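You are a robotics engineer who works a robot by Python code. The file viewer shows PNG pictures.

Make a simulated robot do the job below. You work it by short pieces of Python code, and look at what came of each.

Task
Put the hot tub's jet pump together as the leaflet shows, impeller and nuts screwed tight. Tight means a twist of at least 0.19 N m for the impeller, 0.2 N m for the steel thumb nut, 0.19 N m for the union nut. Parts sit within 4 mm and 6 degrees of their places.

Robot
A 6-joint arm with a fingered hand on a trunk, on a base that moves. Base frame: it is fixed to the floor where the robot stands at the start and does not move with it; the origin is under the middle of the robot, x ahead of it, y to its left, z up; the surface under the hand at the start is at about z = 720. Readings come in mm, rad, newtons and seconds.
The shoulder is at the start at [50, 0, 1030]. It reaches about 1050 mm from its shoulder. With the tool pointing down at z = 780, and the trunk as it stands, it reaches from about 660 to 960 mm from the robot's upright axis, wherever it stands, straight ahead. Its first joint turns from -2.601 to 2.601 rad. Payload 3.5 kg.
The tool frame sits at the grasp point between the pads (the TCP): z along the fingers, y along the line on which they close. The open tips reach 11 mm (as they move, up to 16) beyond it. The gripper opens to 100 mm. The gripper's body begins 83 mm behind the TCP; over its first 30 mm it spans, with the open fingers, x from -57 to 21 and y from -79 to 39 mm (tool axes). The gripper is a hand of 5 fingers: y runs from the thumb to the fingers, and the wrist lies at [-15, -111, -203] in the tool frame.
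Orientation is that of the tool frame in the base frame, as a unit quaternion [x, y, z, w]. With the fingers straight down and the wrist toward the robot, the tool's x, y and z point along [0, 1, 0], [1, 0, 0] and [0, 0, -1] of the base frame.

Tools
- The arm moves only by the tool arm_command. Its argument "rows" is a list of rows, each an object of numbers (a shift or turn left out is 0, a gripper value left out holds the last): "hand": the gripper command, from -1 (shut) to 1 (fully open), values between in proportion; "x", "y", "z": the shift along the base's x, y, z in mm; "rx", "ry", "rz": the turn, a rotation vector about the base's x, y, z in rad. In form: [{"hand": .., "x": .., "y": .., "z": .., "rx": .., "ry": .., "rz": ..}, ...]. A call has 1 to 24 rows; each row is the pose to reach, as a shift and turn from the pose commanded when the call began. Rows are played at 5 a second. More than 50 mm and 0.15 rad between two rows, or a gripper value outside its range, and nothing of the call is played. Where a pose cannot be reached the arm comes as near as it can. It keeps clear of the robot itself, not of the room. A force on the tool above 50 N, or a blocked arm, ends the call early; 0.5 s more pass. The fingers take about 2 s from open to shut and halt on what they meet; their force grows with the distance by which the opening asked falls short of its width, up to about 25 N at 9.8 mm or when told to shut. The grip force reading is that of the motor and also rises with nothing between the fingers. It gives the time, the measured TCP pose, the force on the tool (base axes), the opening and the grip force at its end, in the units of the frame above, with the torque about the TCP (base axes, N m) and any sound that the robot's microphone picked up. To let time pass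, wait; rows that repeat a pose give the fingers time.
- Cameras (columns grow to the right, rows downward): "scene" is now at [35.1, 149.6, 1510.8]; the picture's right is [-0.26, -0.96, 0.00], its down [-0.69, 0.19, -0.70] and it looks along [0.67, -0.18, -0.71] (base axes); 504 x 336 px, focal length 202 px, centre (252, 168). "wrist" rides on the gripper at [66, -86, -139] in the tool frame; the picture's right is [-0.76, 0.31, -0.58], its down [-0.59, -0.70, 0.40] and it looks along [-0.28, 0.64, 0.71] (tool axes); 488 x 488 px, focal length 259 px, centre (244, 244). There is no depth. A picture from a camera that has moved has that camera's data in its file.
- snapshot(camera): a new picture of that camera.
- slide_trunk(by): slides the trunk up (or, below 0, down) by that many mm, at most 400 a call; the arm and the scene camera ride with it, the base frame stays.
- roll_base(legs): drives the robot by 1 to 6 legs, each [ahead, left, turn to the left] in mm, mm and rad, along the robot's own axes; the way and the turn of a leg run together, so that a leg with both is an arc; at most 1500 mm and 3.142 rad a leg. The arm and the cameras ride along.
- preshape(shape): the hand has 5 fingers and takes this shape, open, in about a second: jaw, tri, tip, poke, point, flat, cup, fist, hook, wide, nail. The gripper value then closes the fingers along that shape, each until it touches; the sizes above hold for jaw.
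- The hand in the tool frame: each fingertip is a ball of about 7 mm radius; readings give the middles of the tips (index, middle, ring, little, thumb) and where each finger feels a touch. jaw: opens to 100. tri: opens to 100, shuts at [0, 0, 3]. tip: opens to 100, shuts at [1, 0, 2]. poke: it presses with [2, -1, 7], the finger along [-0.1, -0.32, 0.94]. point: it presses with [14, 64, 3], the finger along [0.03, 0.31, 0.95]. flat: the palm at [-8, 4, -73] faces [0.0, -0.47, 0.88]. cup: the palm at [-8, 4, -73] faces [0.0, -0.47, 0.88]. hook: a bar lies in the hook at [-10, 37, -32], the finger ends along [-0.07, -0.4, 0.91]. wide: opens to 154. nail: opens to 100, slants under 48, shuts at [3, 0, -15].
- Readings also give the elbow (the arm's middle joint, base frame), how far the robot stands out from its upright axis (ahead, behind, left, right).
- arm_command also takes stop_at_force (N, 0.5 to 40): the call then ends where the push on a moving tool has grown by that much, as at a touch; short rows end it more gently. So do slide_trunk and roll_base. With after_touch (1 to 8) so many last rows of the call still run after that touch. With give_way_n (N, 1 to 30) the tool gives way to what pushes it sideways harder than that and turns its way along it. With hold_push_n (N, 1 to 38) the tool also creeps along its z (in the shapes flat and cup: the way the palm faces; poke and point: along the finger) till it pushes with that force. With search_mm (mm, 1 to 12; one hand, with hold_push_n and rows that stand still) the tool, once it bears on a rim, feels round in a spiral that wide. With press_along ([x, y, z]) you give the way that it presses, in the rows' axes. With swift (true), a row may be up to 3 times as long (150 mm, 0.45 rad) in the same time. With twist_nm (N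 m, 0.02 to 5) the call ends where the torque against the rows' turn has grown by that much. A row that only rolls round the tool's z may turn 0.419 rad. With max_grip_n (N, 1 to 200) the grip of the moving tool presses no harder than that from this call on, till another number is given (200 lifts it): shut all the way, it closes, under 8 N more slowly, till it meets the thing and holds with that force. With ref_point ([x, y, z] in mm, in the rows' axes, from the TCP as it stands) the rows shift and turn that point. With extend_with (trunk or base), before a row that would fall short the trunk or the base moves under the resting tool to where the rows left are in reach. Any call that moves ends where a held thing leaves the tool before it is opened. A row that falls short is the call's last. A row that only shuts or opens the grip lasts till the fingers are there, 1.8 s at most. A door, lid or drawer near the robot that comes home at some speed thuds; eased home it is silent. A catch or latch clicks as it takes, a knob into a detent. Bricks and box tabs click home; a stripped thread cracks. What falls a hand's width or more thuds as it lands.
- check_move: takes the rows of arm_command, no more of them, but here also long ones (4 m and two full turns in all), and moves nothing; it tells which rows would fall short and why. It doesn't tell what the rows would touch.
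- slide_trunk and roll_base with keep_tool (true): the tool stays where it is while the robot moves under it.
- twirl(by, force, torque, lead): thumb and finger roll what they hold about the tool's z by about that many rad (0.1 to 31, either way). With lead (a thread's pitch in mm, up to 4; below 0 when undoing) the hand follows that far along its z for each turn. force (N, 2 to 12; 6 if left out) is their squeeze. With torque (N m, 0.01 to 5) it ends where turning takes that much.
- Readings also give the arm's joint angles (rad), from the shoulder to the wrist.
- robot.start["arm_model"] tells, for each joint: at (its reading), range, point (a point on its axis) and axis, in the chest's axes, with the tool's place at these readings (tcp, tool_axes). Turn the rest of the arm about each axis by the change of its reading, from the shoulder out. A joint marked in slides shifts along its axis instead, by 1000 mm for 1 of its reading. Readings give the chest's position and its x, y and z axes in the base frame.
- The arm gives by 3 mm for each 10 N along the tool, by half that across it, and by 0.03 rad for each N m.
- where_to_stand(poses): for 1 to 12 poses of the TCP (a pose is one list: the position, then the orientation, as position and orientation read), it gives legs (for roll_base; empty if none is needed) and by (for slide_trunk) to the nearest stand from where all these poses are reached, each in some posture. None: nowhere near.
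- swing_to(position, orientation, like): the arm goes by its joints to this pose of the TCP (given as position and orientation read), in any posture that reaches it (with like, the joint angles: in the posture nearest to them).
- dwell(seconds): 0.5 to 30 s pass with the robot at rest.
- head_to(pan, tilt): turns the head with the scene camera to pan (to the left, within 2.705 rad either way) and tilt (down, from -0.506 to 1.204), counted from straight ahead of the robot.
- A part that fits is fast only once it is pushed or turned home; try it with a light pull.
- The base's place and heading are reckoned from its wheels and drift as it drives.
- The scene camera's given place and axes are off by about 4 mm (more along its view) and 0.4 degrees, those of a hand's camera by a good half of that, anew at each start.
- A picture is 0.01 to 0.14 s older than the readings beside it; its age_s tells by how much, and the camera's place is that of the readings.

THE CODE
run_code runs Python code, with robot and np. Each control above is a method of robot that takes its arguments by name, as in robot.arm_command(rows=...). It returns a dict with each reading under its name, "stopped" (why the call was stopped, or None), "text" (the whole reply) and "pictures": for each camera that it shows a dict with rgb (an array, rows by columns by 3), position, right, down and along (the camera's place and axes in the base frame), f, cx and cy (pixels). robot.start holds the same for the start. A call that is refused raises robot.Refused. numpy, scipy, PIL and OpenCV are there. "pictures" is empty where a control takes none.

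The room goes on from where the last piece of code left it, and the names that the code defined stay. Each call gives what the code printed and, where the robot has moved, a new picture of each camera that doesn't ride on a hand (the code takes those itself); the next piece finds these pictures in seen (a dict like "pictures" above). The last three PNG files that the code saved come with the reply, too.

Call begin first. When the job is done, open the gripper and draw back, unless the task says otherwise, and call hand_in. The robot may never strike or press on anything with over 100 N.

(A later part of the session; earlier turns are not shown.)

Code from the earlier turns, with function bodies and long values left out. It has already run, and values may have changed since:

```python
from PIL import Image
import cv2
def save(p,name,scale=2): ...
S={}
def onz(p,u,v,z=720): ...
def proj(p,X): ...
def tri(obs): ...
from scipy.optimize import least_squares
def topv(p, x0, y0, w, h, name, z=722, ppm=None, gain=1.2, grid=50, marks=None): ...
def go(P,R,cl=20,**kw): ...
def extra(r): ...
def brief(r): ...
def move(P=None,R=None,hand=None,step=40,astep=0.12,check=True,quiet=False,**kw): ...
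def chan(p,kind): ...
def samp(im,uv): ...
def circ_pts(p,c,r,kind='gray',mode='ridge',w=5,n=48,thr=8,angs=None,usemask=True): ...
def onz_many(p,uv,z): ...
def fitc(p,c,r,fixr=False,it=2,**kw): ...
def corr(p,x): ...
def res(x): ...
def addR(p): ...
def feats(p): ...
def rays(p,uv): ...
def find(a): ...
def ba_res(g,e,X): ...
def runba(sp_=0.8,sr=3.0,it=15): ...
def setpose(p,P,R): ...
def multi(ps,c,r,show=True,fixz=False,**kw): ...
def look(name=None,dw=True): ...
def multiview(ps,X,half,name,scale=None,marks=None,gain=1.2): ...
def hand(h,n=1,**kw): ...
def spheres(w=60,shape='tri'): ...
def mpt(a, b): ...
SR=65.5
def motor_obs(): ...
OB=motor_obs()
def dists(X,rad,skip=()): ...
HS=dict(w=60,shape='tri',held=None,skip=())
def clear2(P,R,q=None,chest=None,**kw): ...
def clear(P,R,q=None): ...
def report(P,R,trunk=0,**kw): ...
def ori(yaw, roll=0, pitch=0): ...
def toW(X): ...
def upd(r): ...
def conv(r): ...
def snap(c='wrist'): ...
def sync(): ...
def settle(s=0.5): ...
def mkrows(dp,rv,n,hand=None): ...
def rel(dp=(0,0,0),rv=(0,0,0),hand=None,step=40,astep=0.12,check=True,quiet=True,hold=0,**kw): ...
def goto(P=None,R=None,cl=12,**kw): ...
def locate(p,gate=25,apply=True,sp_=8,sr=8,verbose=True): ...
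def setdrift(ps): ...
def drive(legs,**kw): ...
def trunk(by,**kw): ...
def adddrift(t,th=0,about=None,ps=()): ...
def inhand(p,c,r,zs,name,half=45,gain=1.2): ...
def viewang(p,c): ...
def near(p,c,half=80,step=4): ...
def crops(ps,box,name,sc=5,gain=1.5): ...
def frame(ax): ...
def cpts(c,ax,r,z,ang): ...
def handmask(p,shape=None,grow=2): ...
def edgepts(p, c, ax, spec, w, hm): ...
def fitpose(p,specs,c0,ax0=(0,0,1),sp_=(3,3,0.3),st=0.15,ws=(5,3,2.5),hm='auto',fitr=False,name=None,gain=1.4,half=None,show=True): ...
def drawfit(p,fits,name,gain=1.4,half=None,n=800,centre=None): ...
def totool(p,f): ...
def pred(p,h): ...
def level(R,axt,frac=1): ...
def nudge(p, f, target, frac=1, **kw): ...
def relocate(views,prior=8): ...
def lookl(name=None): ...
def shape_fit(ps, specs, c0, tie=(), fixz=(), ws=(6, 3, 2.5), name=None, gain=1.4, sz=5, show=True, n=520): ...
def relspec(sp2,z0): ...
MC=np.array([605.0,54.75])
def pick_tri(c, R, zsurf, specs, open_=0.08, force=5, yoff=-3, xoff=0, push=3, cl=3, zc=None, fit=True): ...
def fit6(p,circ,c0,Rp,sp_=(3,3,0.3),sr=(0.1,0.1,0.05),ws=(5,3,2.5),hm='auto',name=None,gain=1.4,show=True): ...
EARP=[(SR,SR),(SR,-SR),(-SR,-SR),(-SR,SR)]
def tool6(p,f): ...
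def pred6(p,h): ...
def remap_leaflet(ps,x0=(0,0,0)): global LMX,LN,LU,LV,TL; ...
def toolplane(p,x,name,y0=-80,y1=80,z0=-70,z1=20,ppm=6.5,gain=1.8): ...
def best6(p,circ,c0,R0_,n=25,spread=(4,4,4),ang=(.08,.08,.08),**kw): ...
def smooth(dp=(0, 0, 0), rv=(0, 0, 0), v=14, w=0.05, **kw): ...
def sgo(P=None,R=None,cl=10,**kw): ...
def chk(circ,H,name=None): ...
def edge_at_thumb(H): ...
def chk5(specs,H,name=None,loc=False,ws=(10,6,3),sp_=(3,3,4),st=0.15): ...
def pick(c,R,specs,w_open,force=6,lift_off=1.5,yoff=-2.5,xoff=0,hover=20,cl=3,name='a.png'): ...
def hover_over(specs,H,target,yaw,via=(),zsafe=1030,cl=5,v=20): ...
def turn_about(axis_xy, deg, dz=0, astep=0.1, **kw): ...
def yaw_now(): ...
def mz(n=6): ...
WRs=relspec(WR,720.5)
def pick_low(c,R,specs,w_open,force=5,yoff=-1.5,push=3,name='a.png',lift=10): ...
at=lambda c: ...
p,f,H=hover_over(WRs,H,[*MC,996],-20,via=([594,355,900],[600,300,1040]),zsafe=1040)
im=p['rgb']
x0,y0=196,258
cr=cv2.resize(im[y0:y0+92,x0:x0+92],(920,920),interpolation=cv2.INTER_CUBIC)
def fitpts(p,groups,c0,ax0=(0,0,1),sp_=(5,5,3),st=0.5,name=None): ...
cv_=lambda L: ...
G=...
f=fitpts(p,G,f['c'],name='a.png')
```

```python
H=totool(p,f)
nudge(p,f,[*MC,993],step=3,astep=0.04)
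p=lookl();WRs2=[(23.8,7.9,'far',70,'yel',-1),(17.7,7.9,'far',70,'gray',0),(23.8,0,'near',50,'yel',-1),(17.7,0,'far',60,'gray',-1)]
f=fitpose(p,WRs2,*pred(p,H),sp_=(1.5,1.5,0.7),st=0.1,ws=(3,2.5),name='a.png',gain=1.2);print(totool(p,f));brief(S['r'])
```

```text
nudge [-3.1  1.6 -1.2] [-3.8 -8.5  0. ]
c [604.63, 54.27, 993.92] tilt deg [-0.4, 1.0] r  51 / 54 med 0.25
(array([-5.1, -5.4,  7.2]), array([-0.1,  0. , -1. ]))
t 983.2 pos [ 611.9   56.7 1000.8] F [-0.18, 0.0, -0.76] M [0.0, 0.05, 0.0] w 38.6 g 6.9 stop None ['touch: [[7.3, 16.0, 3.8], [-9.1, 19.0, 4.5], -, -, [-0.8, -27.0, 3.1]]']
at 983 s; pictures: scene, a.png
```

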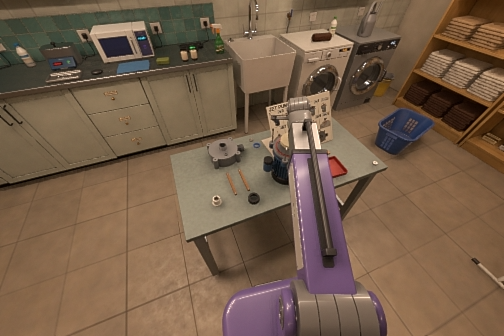

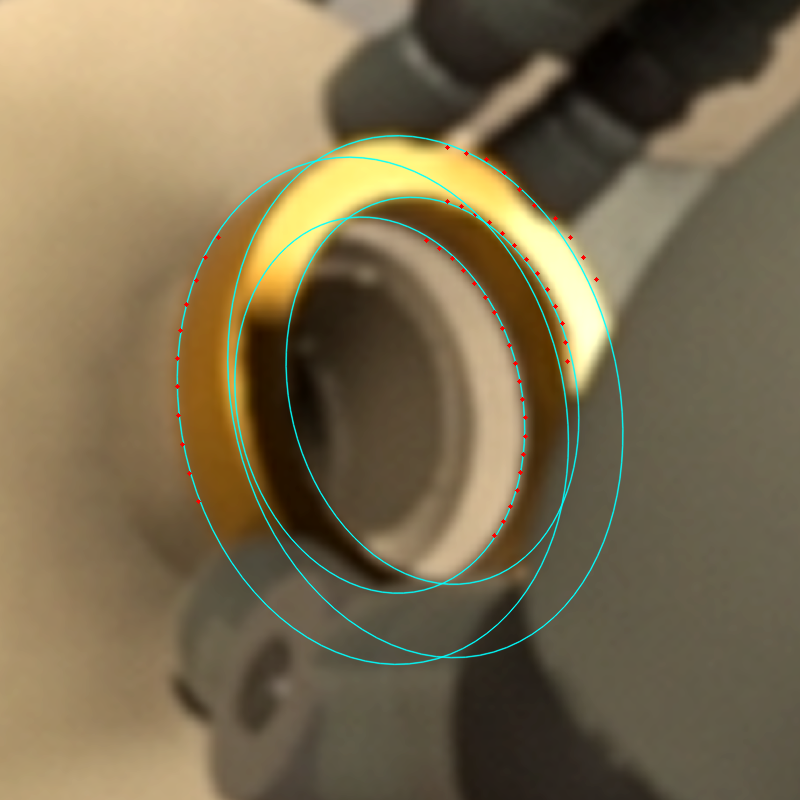

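```python
H=totool(p,f)
rel([0.4,0.4,-2],step=1)
r=rel([0,0,-16],step=0.8,stop_at_force=1.8);brief(r)
p=lookl();f=fitpose(p,WRs2,*pred(p,H),sp_=(1.5,1.5,0.7),st=0.1,ws=(3,2.5),name='a.png',gain=1.2);print(totool(p,f));brief(S['r'])
```

```text
t 985.2 pos [610.5  58.1 999.3] F [-0.2, 0.5, 0.8] M [0.0, 0.01, 0.0] w 36.8 g 6.7 stop stopped in row 3: the force on the tool changed by as much as was asked; the commanded pose now lies on the row's line, as far along as the tool got ['touch: [[7.2, 16.5, 3.2], [-8.2, 18.7, 4.3], -, -, [0.2, -27.1, 2.9]]', "stopped in row 3: the force on the tool changed by as much as was asked; the commanded pose now lies on the row's line, as far along as the tool got"]
t 985.2 pos [610.5  58.1 999.3] F [-0.2, 0.5, 0.8] M [0.0, 0.01, 0.0] w 36.8 g 6.7 stop stopped in row 3: the force on the tool changed by as much as was asked; the commanded pose now lies on the row's line, as far along as the tool got ['touch: [[7.2, 16.5, 3.2], [-8.2, 18.7, 4.3], -, -, [0.2, -27.1, 2.9]]', "stopped in row 3: the force on the tool changed by as much as was asked; the commanded pose now lies on the row's line, as far along as the tool got"]
c [604.8, 54.94, 992.48] tilt deg [-1.2, -1.4] r  51 / 56 med 0.15
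(array([-4.5, -5.4,  7.1]), array([-0.1,  0. , -1. ]))
t 985.7 pos [610.6  58.1 999.3] F [-0.05, -0.25, 0.3] M [0.03, 0.01, 0.01] w 36.8 g 6.9 stop None ['touch: [[6.5, 15.4, 3.8], [-8.7, 18.8, 4.2], -, -, [-0.5, -26.8, 2.3]]']
at 986 s; pictures: scene, a.png
```

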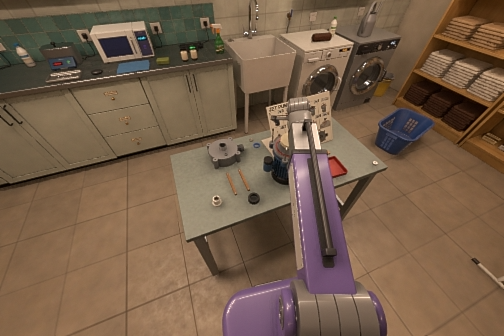

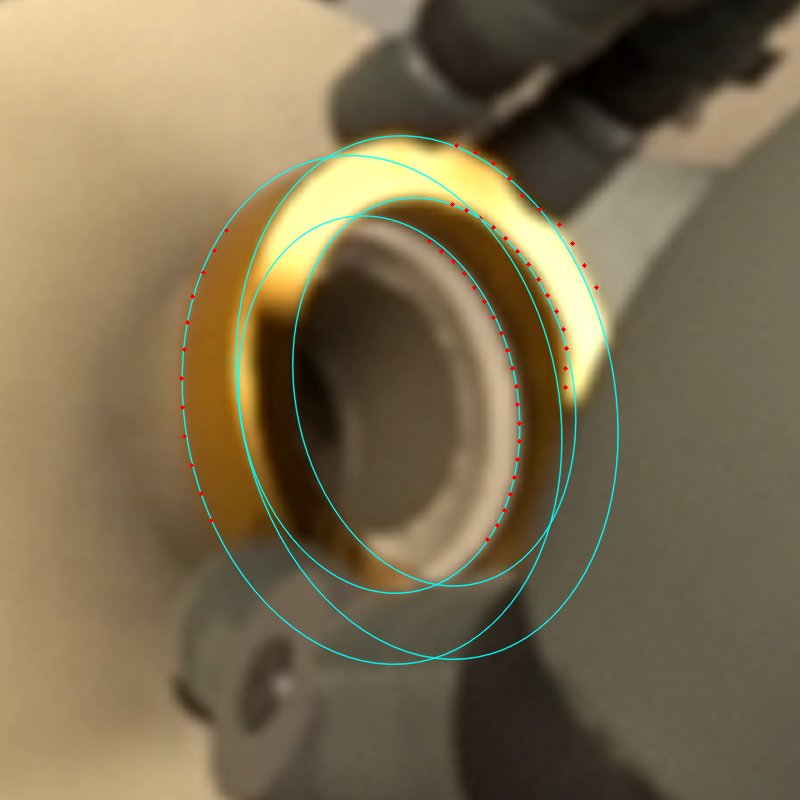

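```python
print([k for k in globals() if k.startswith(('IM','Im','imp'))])
for k in ['IMs','IMP','IPs','IMs2']:
    if k in globals(): print(k,globals()[k])
e=dict(c=np.array([*MC,0.]),ax=np.array([0,0,1.]),r=[16,16,12],specs=[(16,988.5),(16,970.5),(12,988.5)],E=[(None,[])]*3)
drawfit(p,[e],'a.png',1.2,half=45,centre=proj(p,np.array([[*MC,990]]))[0])
T=np.mean([[t for t in upd(robot.dwell(seconds=0.5))['touch'] if t is not None and len(t)==3] for _ in range(1)],0) if 'touch' in S['r'] else None
print(S['r'].keys(),T)
```

```text
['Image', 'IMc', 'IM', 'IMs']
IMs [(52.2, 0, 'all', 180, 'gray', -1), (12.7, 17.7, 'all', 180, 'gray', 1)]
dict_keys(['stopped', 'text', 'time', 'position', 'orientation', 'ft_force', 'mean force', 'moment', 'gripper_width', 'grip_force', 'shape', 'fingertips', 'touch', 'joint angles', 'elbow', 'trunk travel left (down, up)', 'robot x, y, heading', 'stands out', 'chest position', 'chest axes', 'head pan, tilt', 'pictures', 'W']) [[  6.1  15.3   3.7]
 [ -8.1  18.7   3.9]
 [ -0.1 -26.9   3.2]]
at 986 s; pictures: scene, a.png
```

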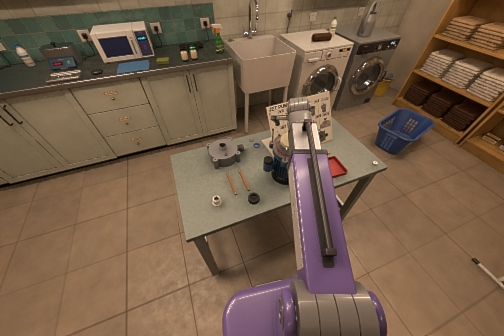

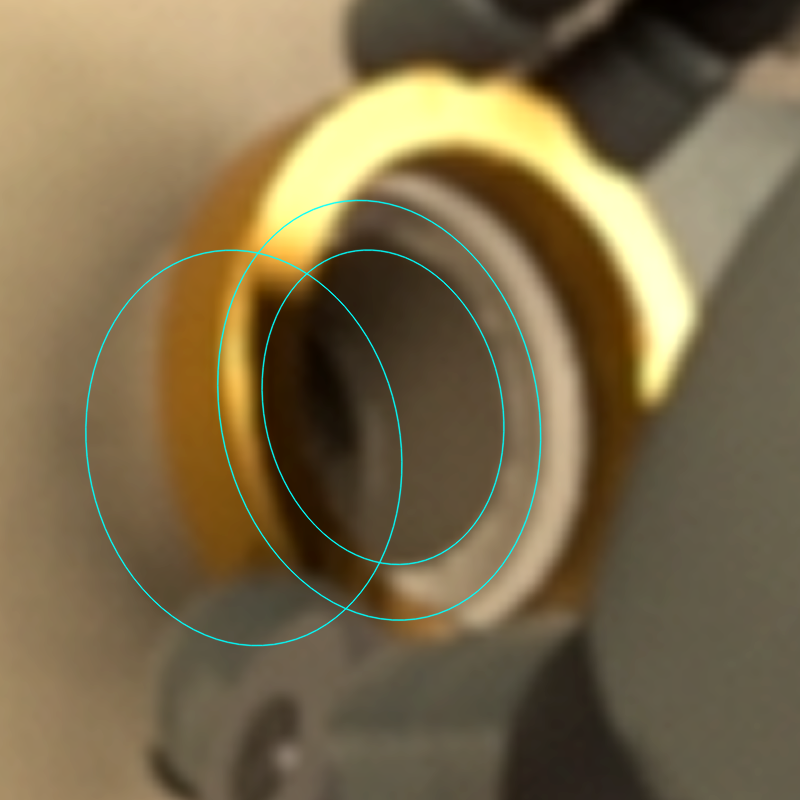

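```python
rel([0,0,1.2]);rel([-1.15,2.0,0])
r=rel([0,0,-14],step=0.8,stop_at_force=1.8);brief(r)
p=lookl();f=fitpose(p,WRs2,*pred(p,H),sp_=(1.5,1.5,0.7),st=0.1,ws=(3,2.5));print(totool(p,f));brief(S['r'])
drawfit(p,[e],'a.png',1.2,half=45,centre=proj(p,np.array([[*MC,985]]))[0]);
```

```text
t 991.3 pos [609.6  60.3 985. ] F [1.1, 0.4, -1.1] M [0.0, 0.0, -0.03] w 36.8 g 7.0 stop None ['touch: [[6.9, 16.2, 4.0], [-7.1, 19.2, 4.4], -, -, [0.4, -25.9, 3.3]]']
c [603.88, 57.15, 978.94] tilt deg [-2.2, -3.9] r  25 / 37 med 0.44
(array([-4.1, -5.5,  7.3]), array([-0.2,  0. , -1. ]))
t 991.8 pos [609.5  60.3 985. ] F [0.96, -0.03, -0.25] M [0.0, -0.03, 0.0] w 36.8 g 7.3 stop None ['touch: [[7.3, 16.9, 4.4], [-6.6, 18.4, 3.3], -, -, [0.3, -26.0, 3.1]]']
at 992 s; pictures: scene, a.png
```

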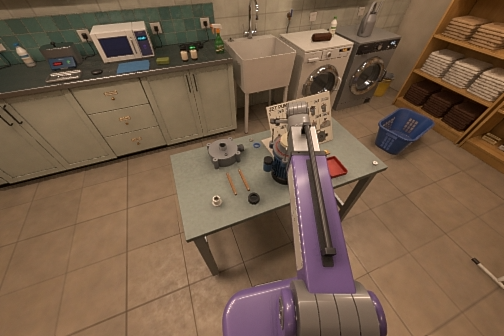

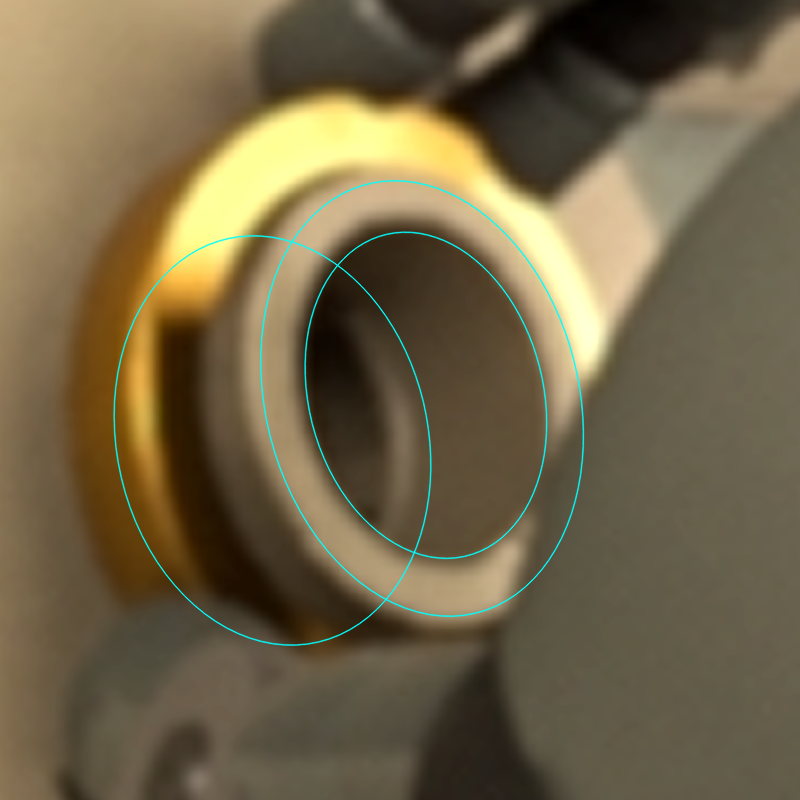

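```python
r=rel([0.3,0,-6],step=0.7,stop_at_force=2);brief(r)
rel([0,0,0.8]);hand(0.2,4);settle();HS['held']=None;HS['w']=60
rel([0,0,22],step=6)
p=lookl('b.png');f=fitpose(p,WRs2,[*MC,970.5],sp_=(1,1,3),st=0.1,ws=(5,3,2.5),name='a.png',gain=1.2);brief(S['r'])
```

```text
t 993.5 pos [610.1  60.2 985.7] F [1.8, -0.6, -0.1] M [0.02, 0.01, -0.01] w 39.1 g 6.8 stop stopped in row 6: the force on the tool changed by as much as was asked; the commanded pose now lies on the row's line, as far along as the tool got ['touch: [[6.8, 16.0, 3.9], [-8.3, 20.1, 2.4], -, -, [-0.2, -26.6, 4.4]]', "stopped in row 6: the force on the tool changed by as much as was asked; the commanded pose now lies on the row's line, as far along as the tool got"]
t 993.5 pos [610.1  60.2 985.7] F [1.8, -0.6, -0.1] M [0.02, 0.01, -0.01] w 39.1 g 6.8 stop stopped in row 6: the force on the tool changed by as much as was asked; the commanded pose now lies on the row's line, as far along as the tool got ['touch: [[6.8, 16.0, 3.9], [-8.3, 20.1, 2.4], -, -, [-0.2, -26.6, 4.4]]', "stopped in row 6: the force on the tool changed by as much as was asked; the commanded pose now lies on the row's line, as far along as the tool got"]
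c [604.84, 54.02, 972.62] tilt deg [-2.7, 1.1] r  31 / 54 med 0.58
t 998.2 pos [ 609.4   61.2 1007. ] F [-0.23, 0.02, -0.04] M [-0.02, 0.0, 0.01] w 60.6 g 0.1 stop None []
at 998 s; pictures: scene, b.png, a.png
```

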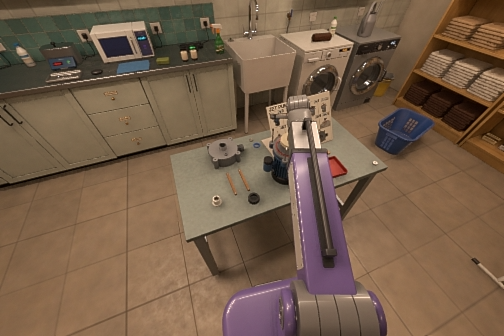

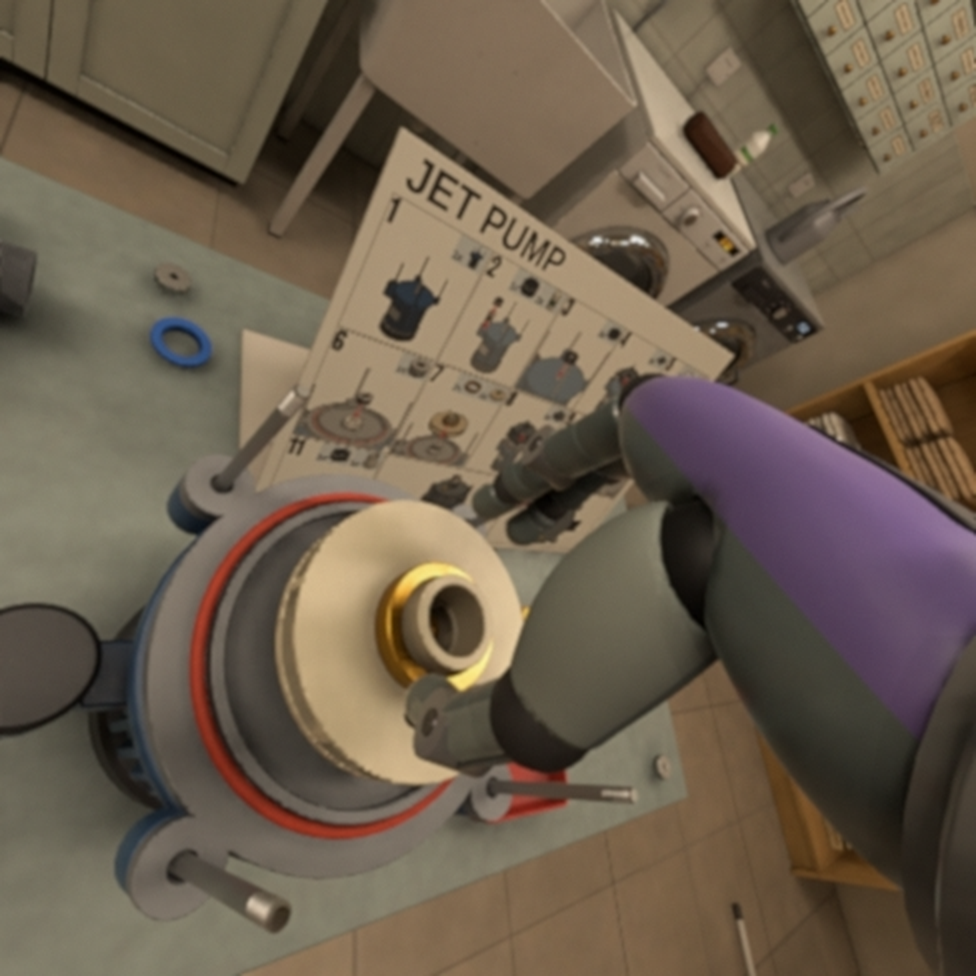

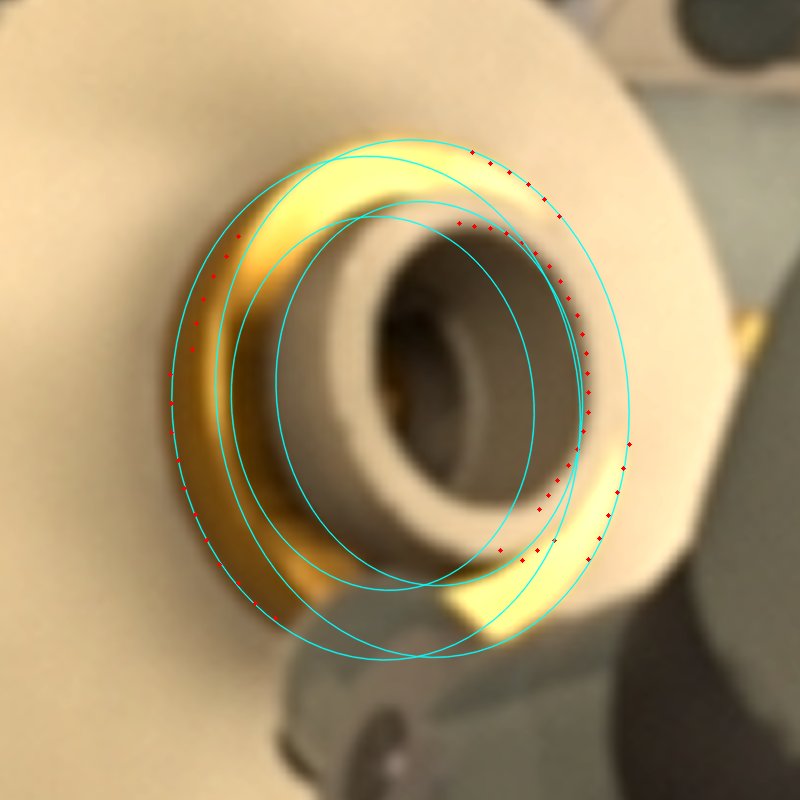

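```python
ps=[p]
goto([600,60,1060],ori(-20),cl=None)
goto([540,10,1040],ori(0));ps.append(lookl())
goto([600,110,1040],ori(-70));ps.append(lookl())
xy,sp=shape_fit(ps,[(23.8,978.5,'near',80,'gray',0),(23.8,970.5,'near',60,'yel',-1),(17.3,988.5,'near',60,'gray',-1),(12.7,988.5,'all',180,'gray',1),(52.2,970.5,'far',60,'gray',-1)],MC,ws=(3,2.5),name='a.png',gain=1.2)
save(ps[1],'b.png')
```

```text
xy [605.22, 54.71] [(23.9, 978.9), (19.3, 965.5), (17.0, 987.8), (12.6, 988.4), (52.2, 970.3)] med 0.15 472
at 1005 s; pictures: scene, a.png, b.png
```

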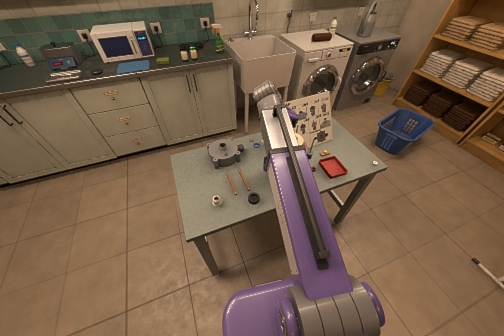

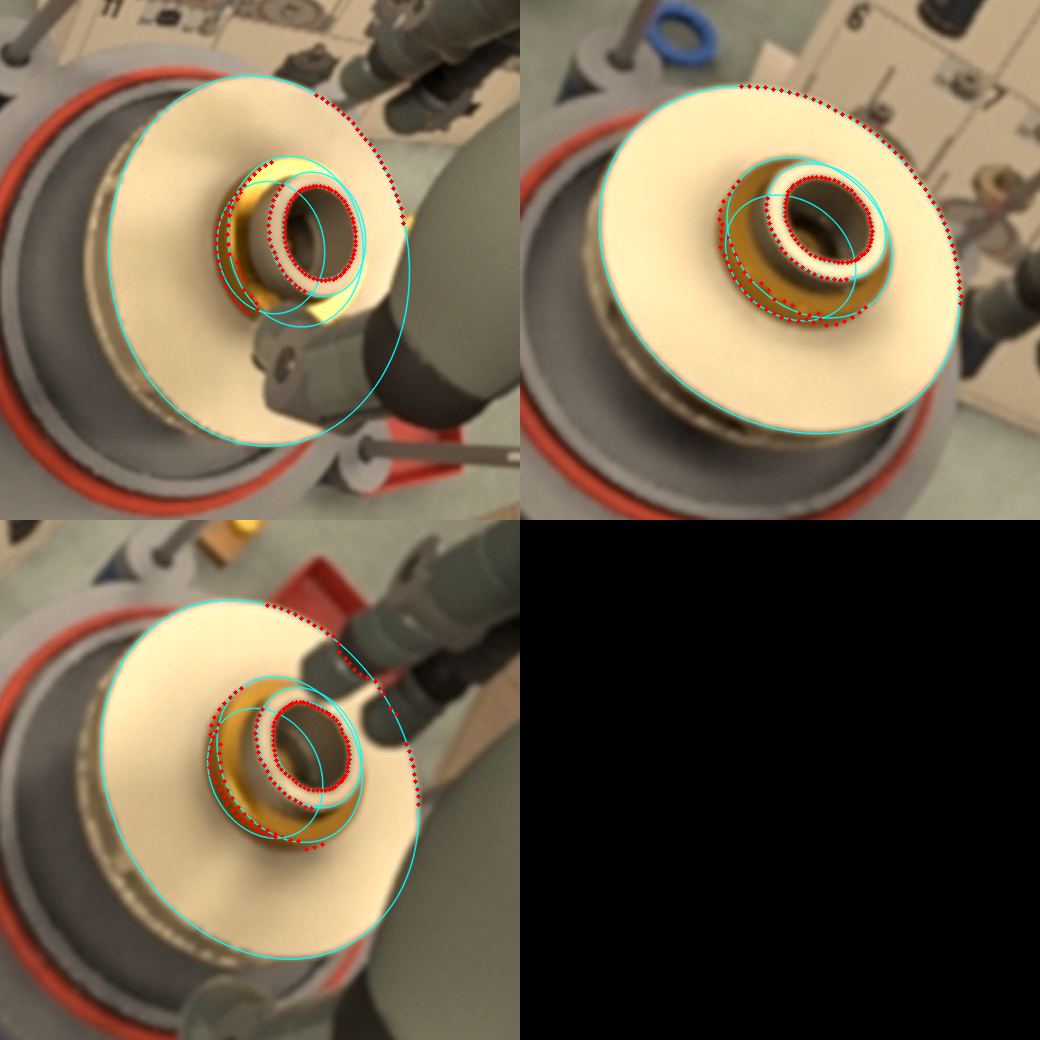

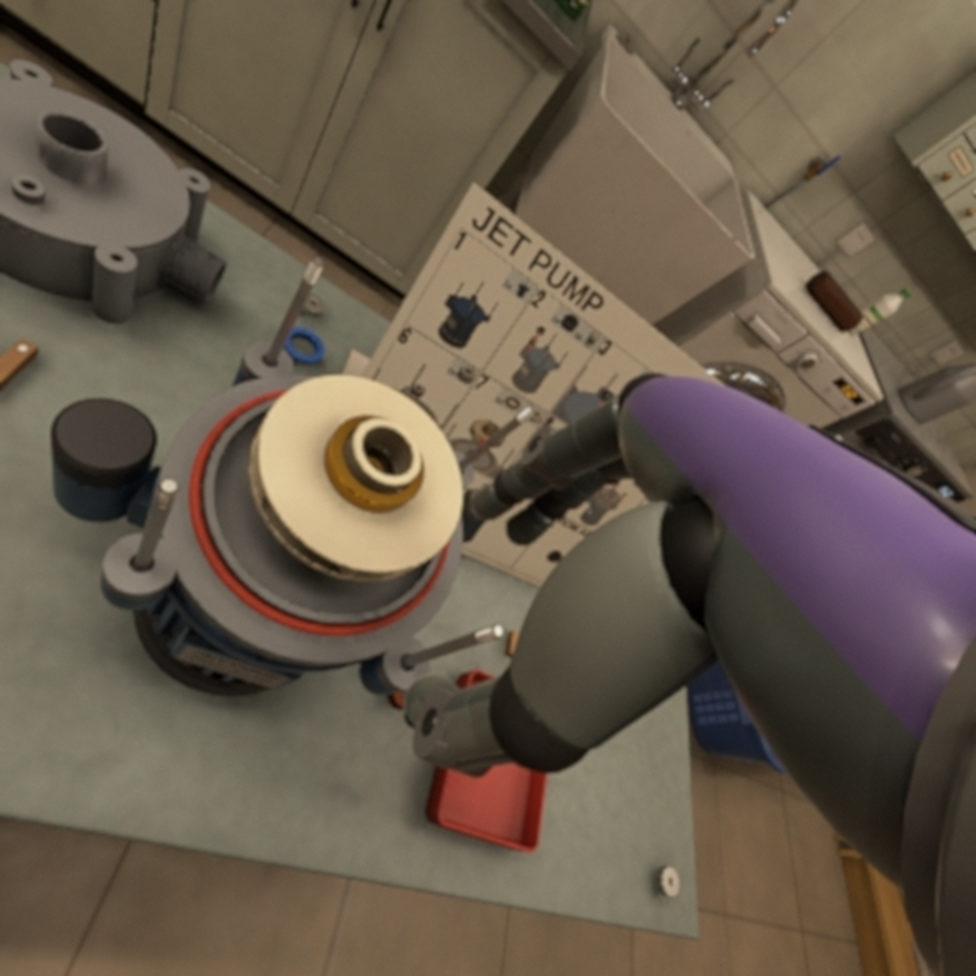

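```python
HS['skip']=();HV2=[]
goto([620,200,1080],ori(-30))
for P,y in [([700,300,930],0),([740,330,880],20),([760,400,880],-40),([785,372,890],-10),([760,440,880],-70)]:
    try:
        goto(P,ori(y));HV2.append(look())
    except Exception as e: print(P,y,e)
ims=[cv2.resize(p['rgb'],(560,560)) for p in HV2]
while len(ims)<6: ims.append(ims[0]*0)
Image.fromarray(np.clip(np.vstack([np.hstack(ims[:3]),np.hstack(ims[3:])])*1.3,0,255).astype(np.uint8)).save('a.png')
```

```text
at 1021 s; pictures: scene, a.png
```

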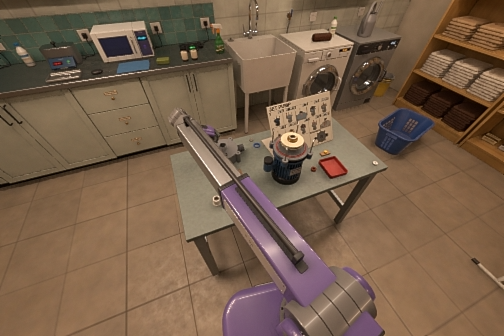

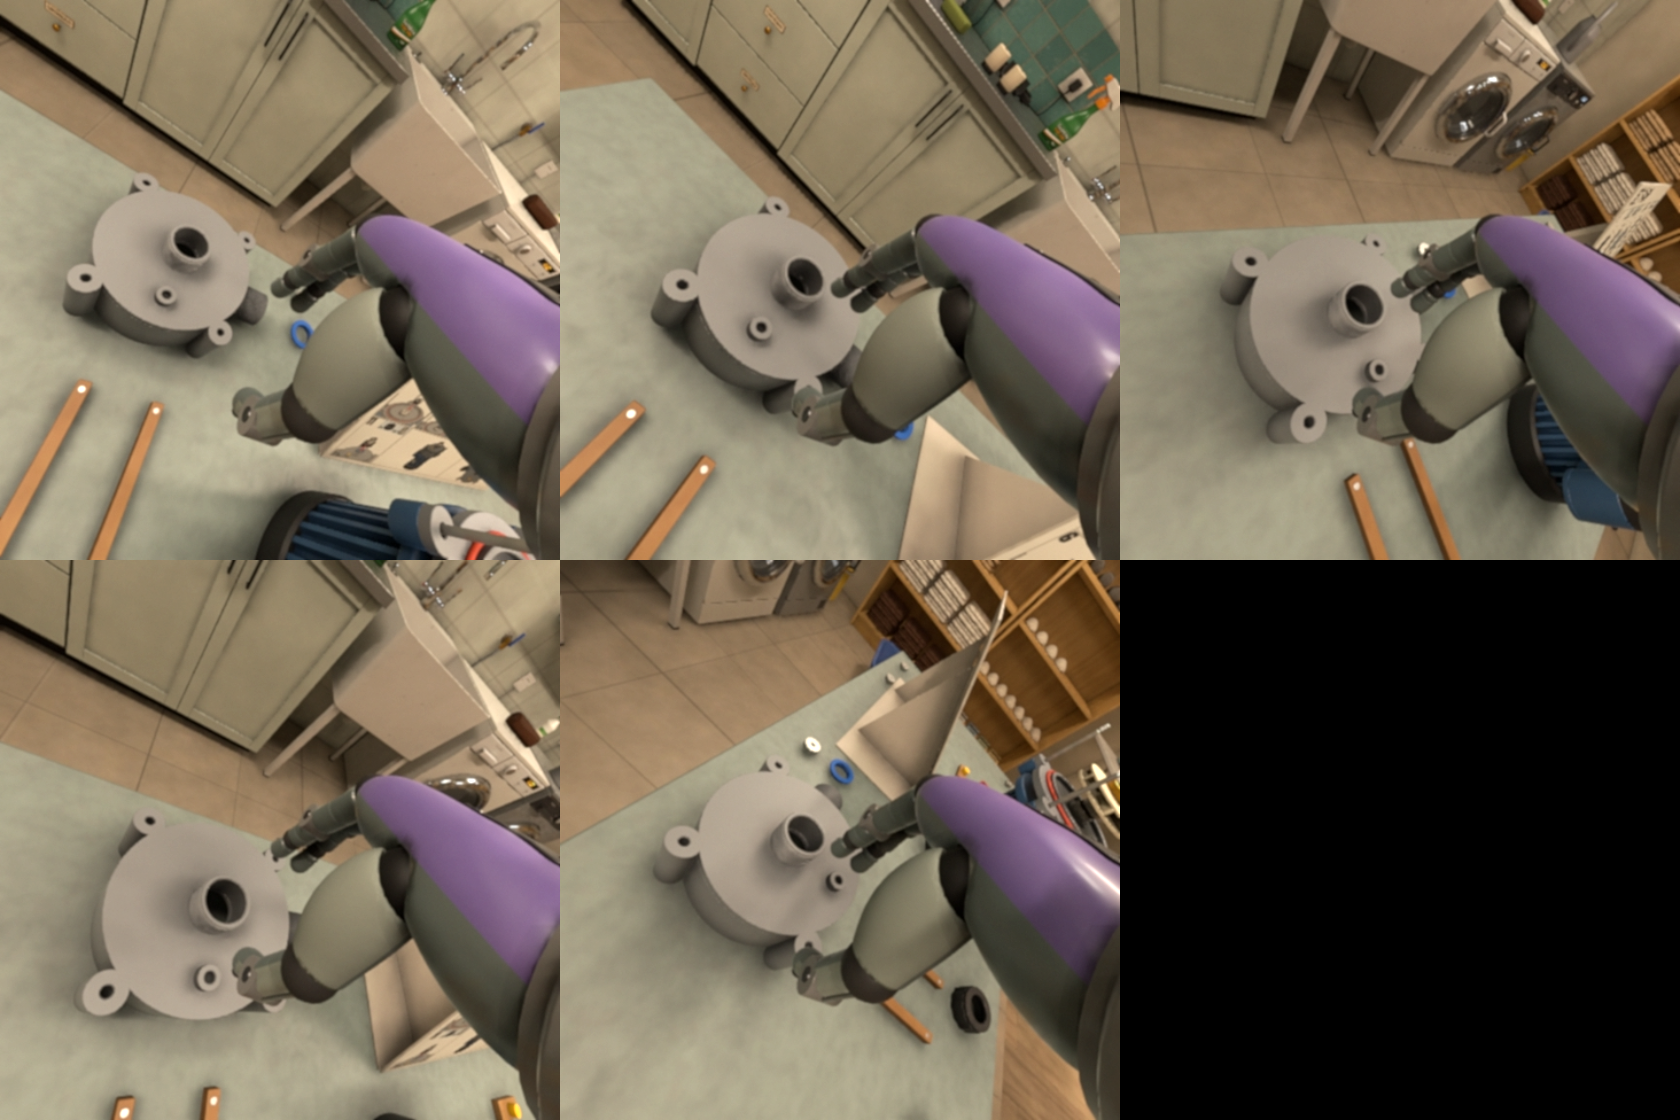

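```python
k=488/560
FT=dict(NL=[(0,86,277),(1,122,285),(2,189,422),(3,106,432),(4,248,384)],FL=[(0,146,183),(1,218,207),(2,130,261),(3,150,260),(4,123,281)],FR=[(0,248,241),(2,256,243),(4,218,205)],
 boss=[(0,166,295),(1,201,327),(2,258,369),(3,209,417),(4,276,320)],inlet=[(0,190,243),(1,243,276),(2,243,302),(3,225,339),(4,244,272)])
HP={}
for n_,o in FT.items():
    X,e_=tri([(HV2[i],u*k-0.06,v*k-0.06) for i,u,v in o]);HP[n_]=X;print(n_,X,e_)
HP['NR']=onz(HV2[0],221*k,332*k,HP['NL'][2]);print(HP['NR'])
c=(HP['NL']+HP['FR'])/2;print(c,(HP['FL']+HP['NR'])/2,np.degrees(np.arctan2(*(HP['FL']-HP['NL'])[1::-1])),np.linalg.norm(HP['FL']-HP['NL']))
crops([HV2[0],HV2[3]],(40,130,300,420),'a.png',sc=2.2,gain=1.3)
crops([HV2[3]],(40,200,290,430),'b.png',sc=4,gain=1.3)
```

```text
NL [727.4 422.1 787.2] [[-0.1, -0.1], [1.4, 0.3], [0.4, -0.0], [0.4, -0.6], [-0.1, 1.7]]
FL [855.8 450.3 786.8] [[0.4, -0.8], [0.2, 0.6], [0.5, 0.0], [-0.8, 0.4], [-0.4, 0.4]]
FR [885.  319.3 784.9] [[-0.2, -0.2], [0.7, 0.4], [-0.6, -0.2]]
boss [752.1 360.4 795. ] [[0.2, -0.8], [0.7, 1.0], [0.0, 0.5], [-0.7, -0.3], [0.1, 0.3]]
inlet [806.1 372.9 813.3] [[0.7, -1.2], [2.4, 0.5], [-0.2, 1.4], [-0.3, 0.3], [-0.8, 1.7]]
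[755.2 293.1 787.2]
[806.2 370.7 786. ] [805.5 371.7 787. ] 12.38304142010388 131.43999950704156
at 1021 s; pictures: a.png, b.png
```

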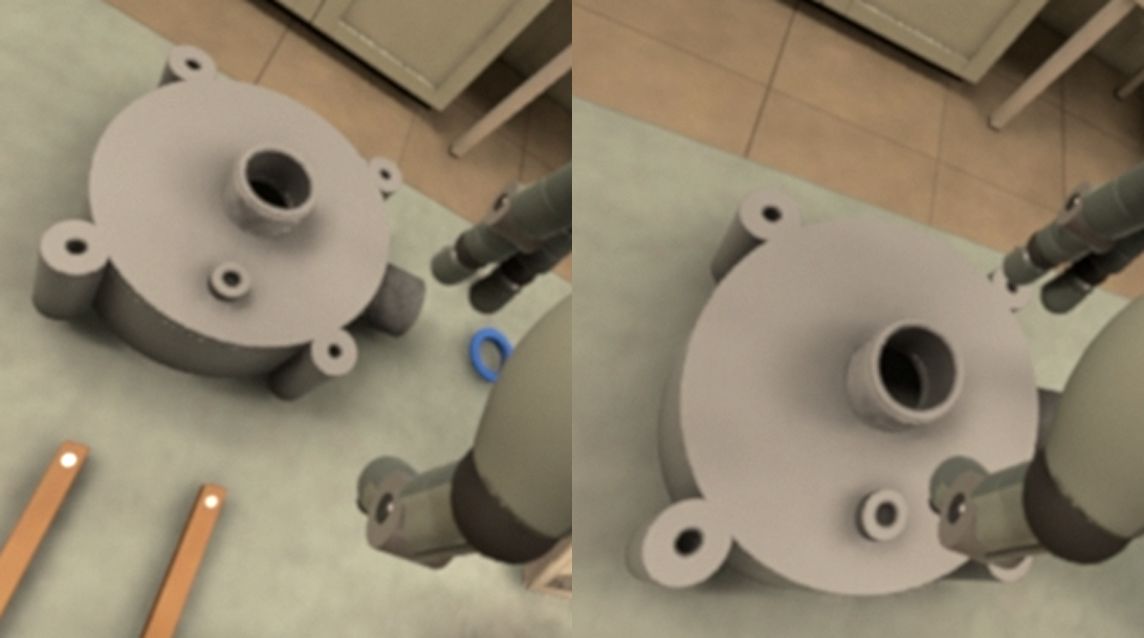

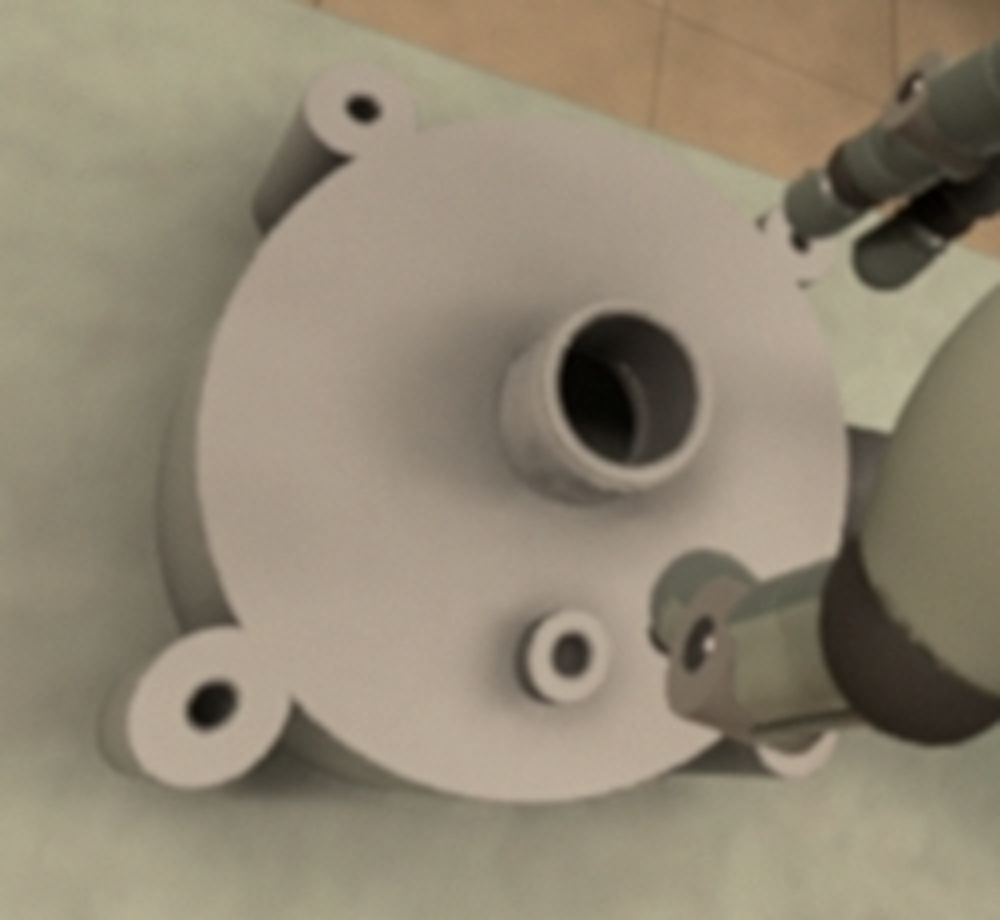

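```python
xy,sp=shape_fit(HV2,[(82,786.5,'near',35,'gray',-1),(82,786.5,'far',35,'gray',-1),(16,813,'all',180,'gray',1),(19.5,813,'near',60,'gray',-1),(19.5,786.5,'near',50,'gray',1),(82,720.5,'near',30,'gray',1)],(805.8,371.3),tie=[(0,1,'r'),(0,1,'z'),(2,3,'z'),(0,4,'z')],fixz=[5],ws=(5,3,2.5),name='a.png',gain=1.3)
HC=xy
for n_ in ['NL','FL','FR','NR']:
    print(n_);HP[n_+'f']=shape_fit(HV2,[(4,786.5,'all',180,'gray',1),(13,786.5,'near',60,'gray',-1)],HP[n_],tie=[(0,1,'z')],ws=(3,2.5),name='b.png' if n_=='NL' else None,gain=1.3)
HP['bossf']=shape_fit(HV2,[(4,795,'all',180,'gray',1),(8.5,795,'near',60,'gray',-1)],HP['boss'],tie=[(0,1,'z')],ws=(3,2.5),name='c.png',gain=1.3)
```

```text
xy [804.79, 371.68] [(82.8, 787.6), (82.8, 787.6), (17.6, 815.3), (20.9, 815.3), (22.3, 787.6), (82.7, 720.5)] med 0.34 978
NL
xy [727.12, 421.88] [(3.8, 786.4), (13.1, 786.4)] med 0.27 359
FL
xy [854.88, 449.89] [(3.5, 787.5), (13.2, 787.5)] med 0.31 377
FR
xy [883.36, 320.8] [(3.2, 786.4), (12.5, 786.4)] med 0.32 347
NR
xy [753.85, 293.66] [(3.2, 788.2), (13.3, 788.2)] med 0.17 143
xy [751.21, 360.02] [(4.2, 797.2), (9.3, 797.2)] med 0.35 400
at 1021 s; pictures: a.png, b.png, c.png
```

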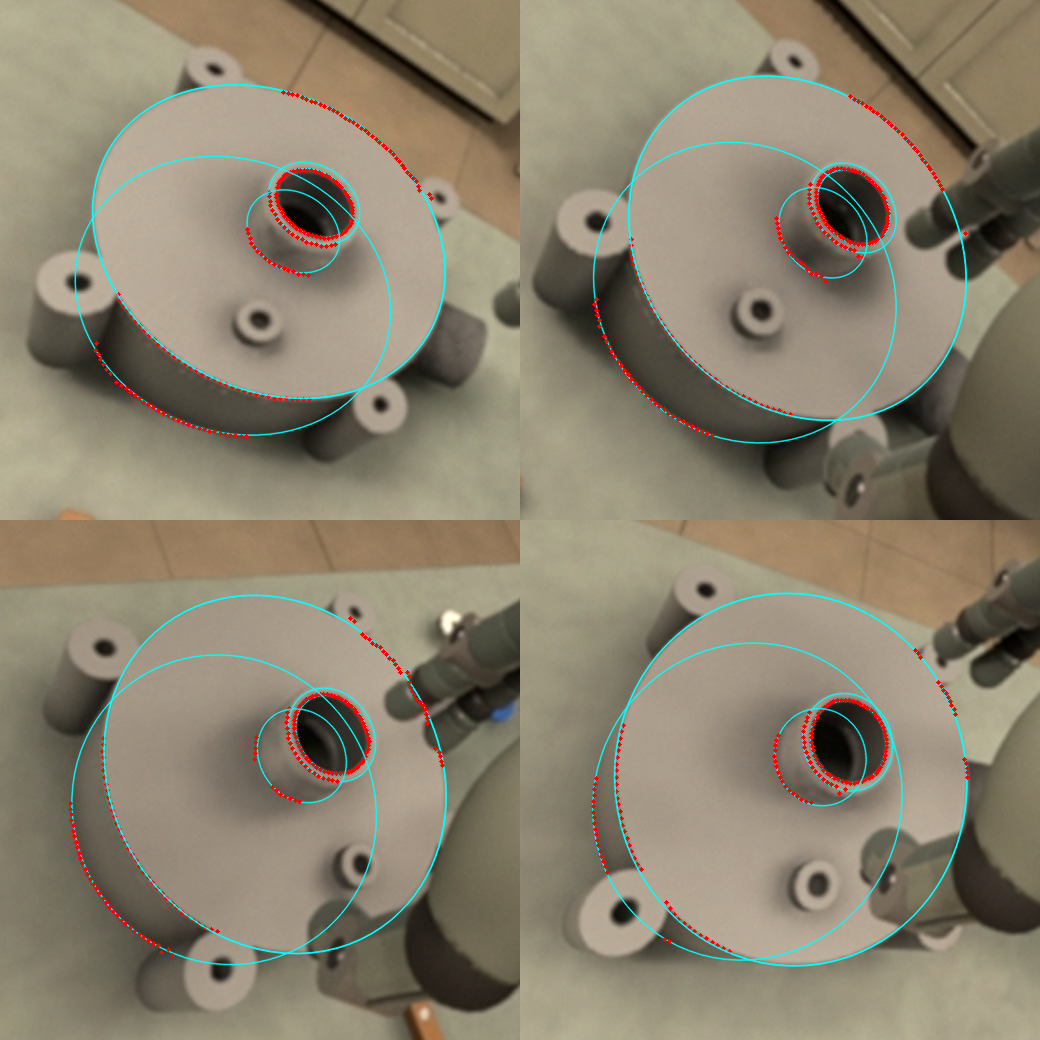

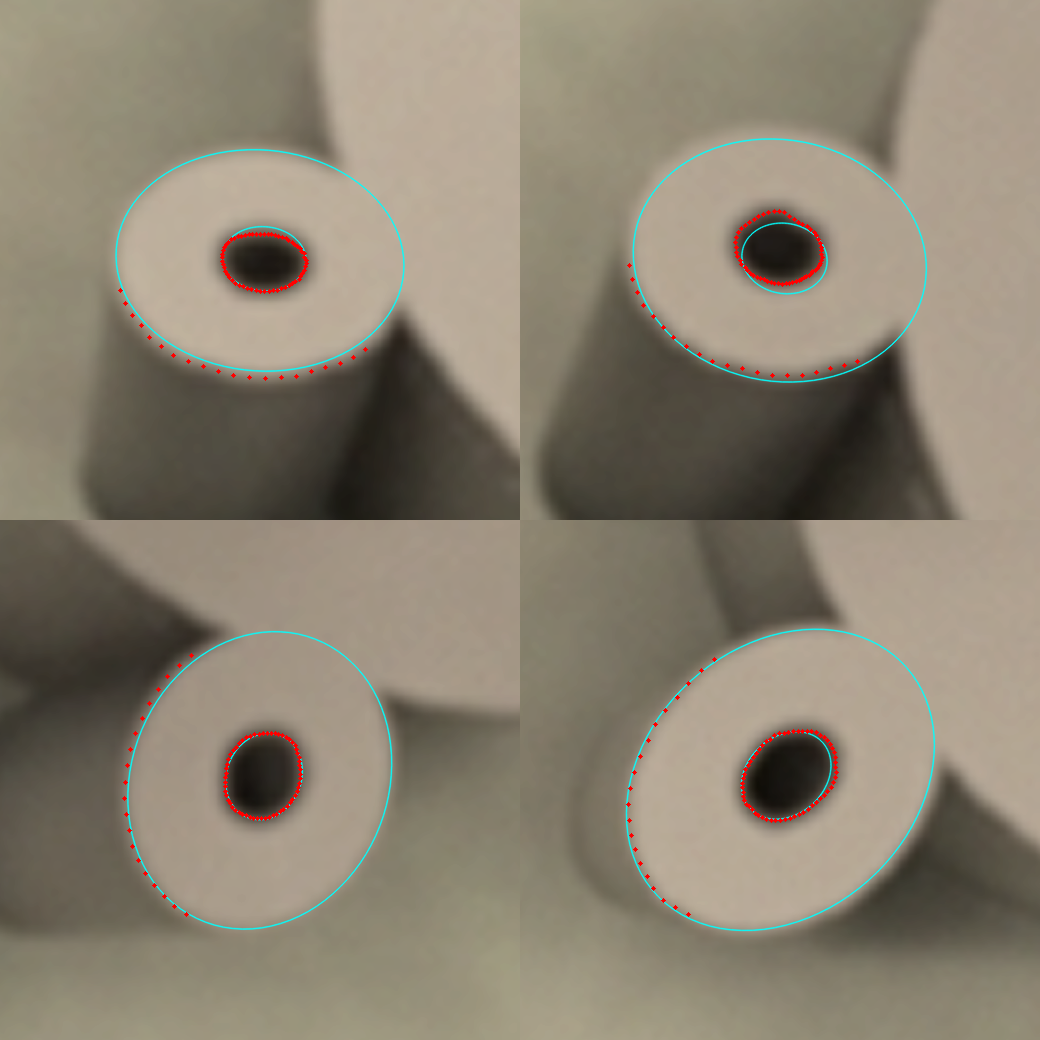

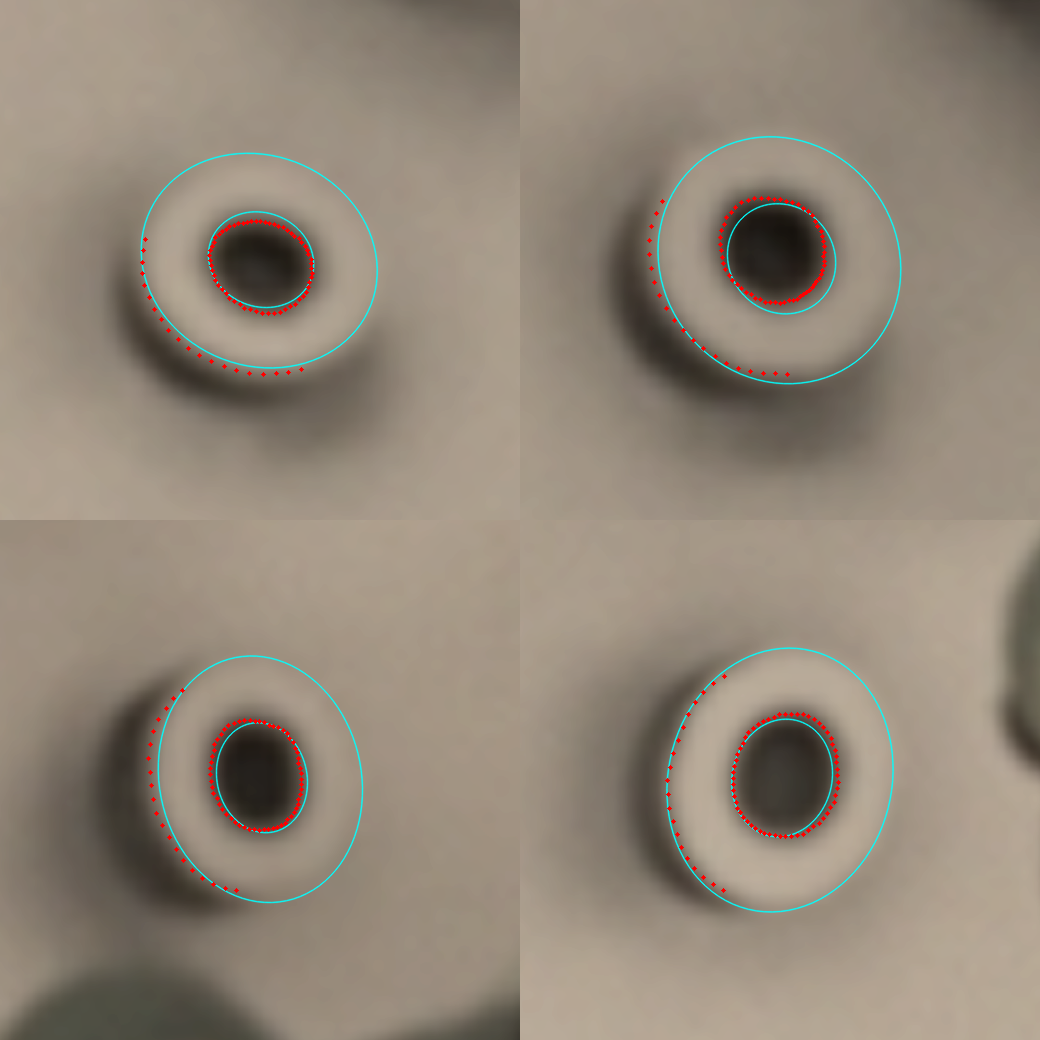

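```python
print(OB['housing'],OB['hinlet'],OB['stud0'],OB['ear0'],OB['plate'],OB['impeller'],OB['shaft'],SR,EARP)
for y in (-42,-20,3):
    report([*HC,802],ori(y));report([*MC,1150],ori(y-1.6));report([*MC,1005],ori(y-1.6));report([*HC,1000],ori(y))
```

```text
(785, 372, 107, 720, 800) (785, 372, 21, 720, 825) (np.float64(657.3667695257033), np.float64(131.13962336517469), 3.5, 900, 1004) (np.float64(657.4667695257033), np.float64(131.08962336517467), 13.5, 890, 922.5) (np.float64(605.0), np.float64(54.75), 83.5, 912, 930) (np.float64(605.0), np.float64(54.75), 53, 950, 971) (np.float64(605.0), np.float64(54.75), 16, 900, 989) 65.5 [(65.5, 65.5), (65.5, -65.5), (-65.5, -65.5), (-65.5, 65.5)]
[804.8 371.7 802. ] q [-0.27, 1.45, 0.0, 0.31, -0.59, -1.14, 1.18] err 0.0 [('housing', -8), ('hinlet', -3), ('table', 72), ('stud3', 181)]
[ 605.    54.8 1150. ] q [0.18, 1.99, 0.0, 0.13, -0.34, -1.44, 0.53] err 0.0 [('stud1', 144), ('stud3', 145), ('shaft', 152), ('stud2', 157)]
[ 605.    54.8 1005. ] q [0.18, 1.76, 0.0, 0.09, -0.36, -1.22, 0.61] err 0.0 [('shaft', 17), ('impeller', 24), ('stud3', 40), ('stud1', 40)]
[ 804.8  371.7 1000. ] q [-0.27, 1.7, 0.0, 0.31, -0.55, -1.36, 1.04] err 0.0 [('hinlet', 165), ('housing', 190), ('leaflet', 220), ('stud3', 223)]
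[804.8 371.7 802. ] q [-0.23, 1.44, 0.0, 0.28, -0.43, -0.93, 0.75] err 0.0 [('hinlet', -9), ('housing', -8), ('table', 72), ('pocket', 160)]
[ 605.    54.8 1150. ] q [0.26, 2.0, 0.0, 0.13, -0.07, -1.36, 0.11] err 0.0 [('stud1', 144), ('stud3', 145), ('shaft', 152), ('stud0', 156)]
[ 605.    54.8 1005. ] q [0.26, 1.76, 0.0, 0.08, -0.08, -1.12, 0.13] err 0.0 [('shaft', 17), ('impeller', 24), ('stud1', 40), ('stud3', 41)]
[ 804.8  371.7 1000. ] q [-0.23, 1.71, 0.0, 0.28, -0.37, -1.17, 0.64] err 0.0 [('hinlet', 164), ('housing', 190), ('stud3', 209), ('leaflet', 217)]
[804.8 371.7 802. ] q [-0.17, 1.44, 0.0, 0.27, -0.1, -0.8, 0.17] err 0.0 [('hinlet', -11), ('housing', -8), ('table', 72), ('pocket', 132)]
[ 605.    54.8 1150. ] q [0.34, 1.99, 0.0, 0.14, 0.22, -1.38, -0.33] err 0.0 [('stud1', 146), ('stud3', 149), ('stud0', 150), ('shaft', 152)]
[ 605.    54.8 1005. ] q [0.34, 1.76, 0.0, 0.09, 0.23, -1.15, -0.38] err 0.0 [('shaft', 17), ('impeller', 24), ('stud1', 46), ('stud3', 52)]
[ 804.8  371.7 1000. ] q [-0.17, 1.71, 0.0, 0.27, -0.08, -1.07, 0.14] err 0.0 [('hinlet', 164), ('housing', 190), ('stud3', 191), ('stud0', 214)]
at 1021 s; pictures: none, as the robot has not moved
```

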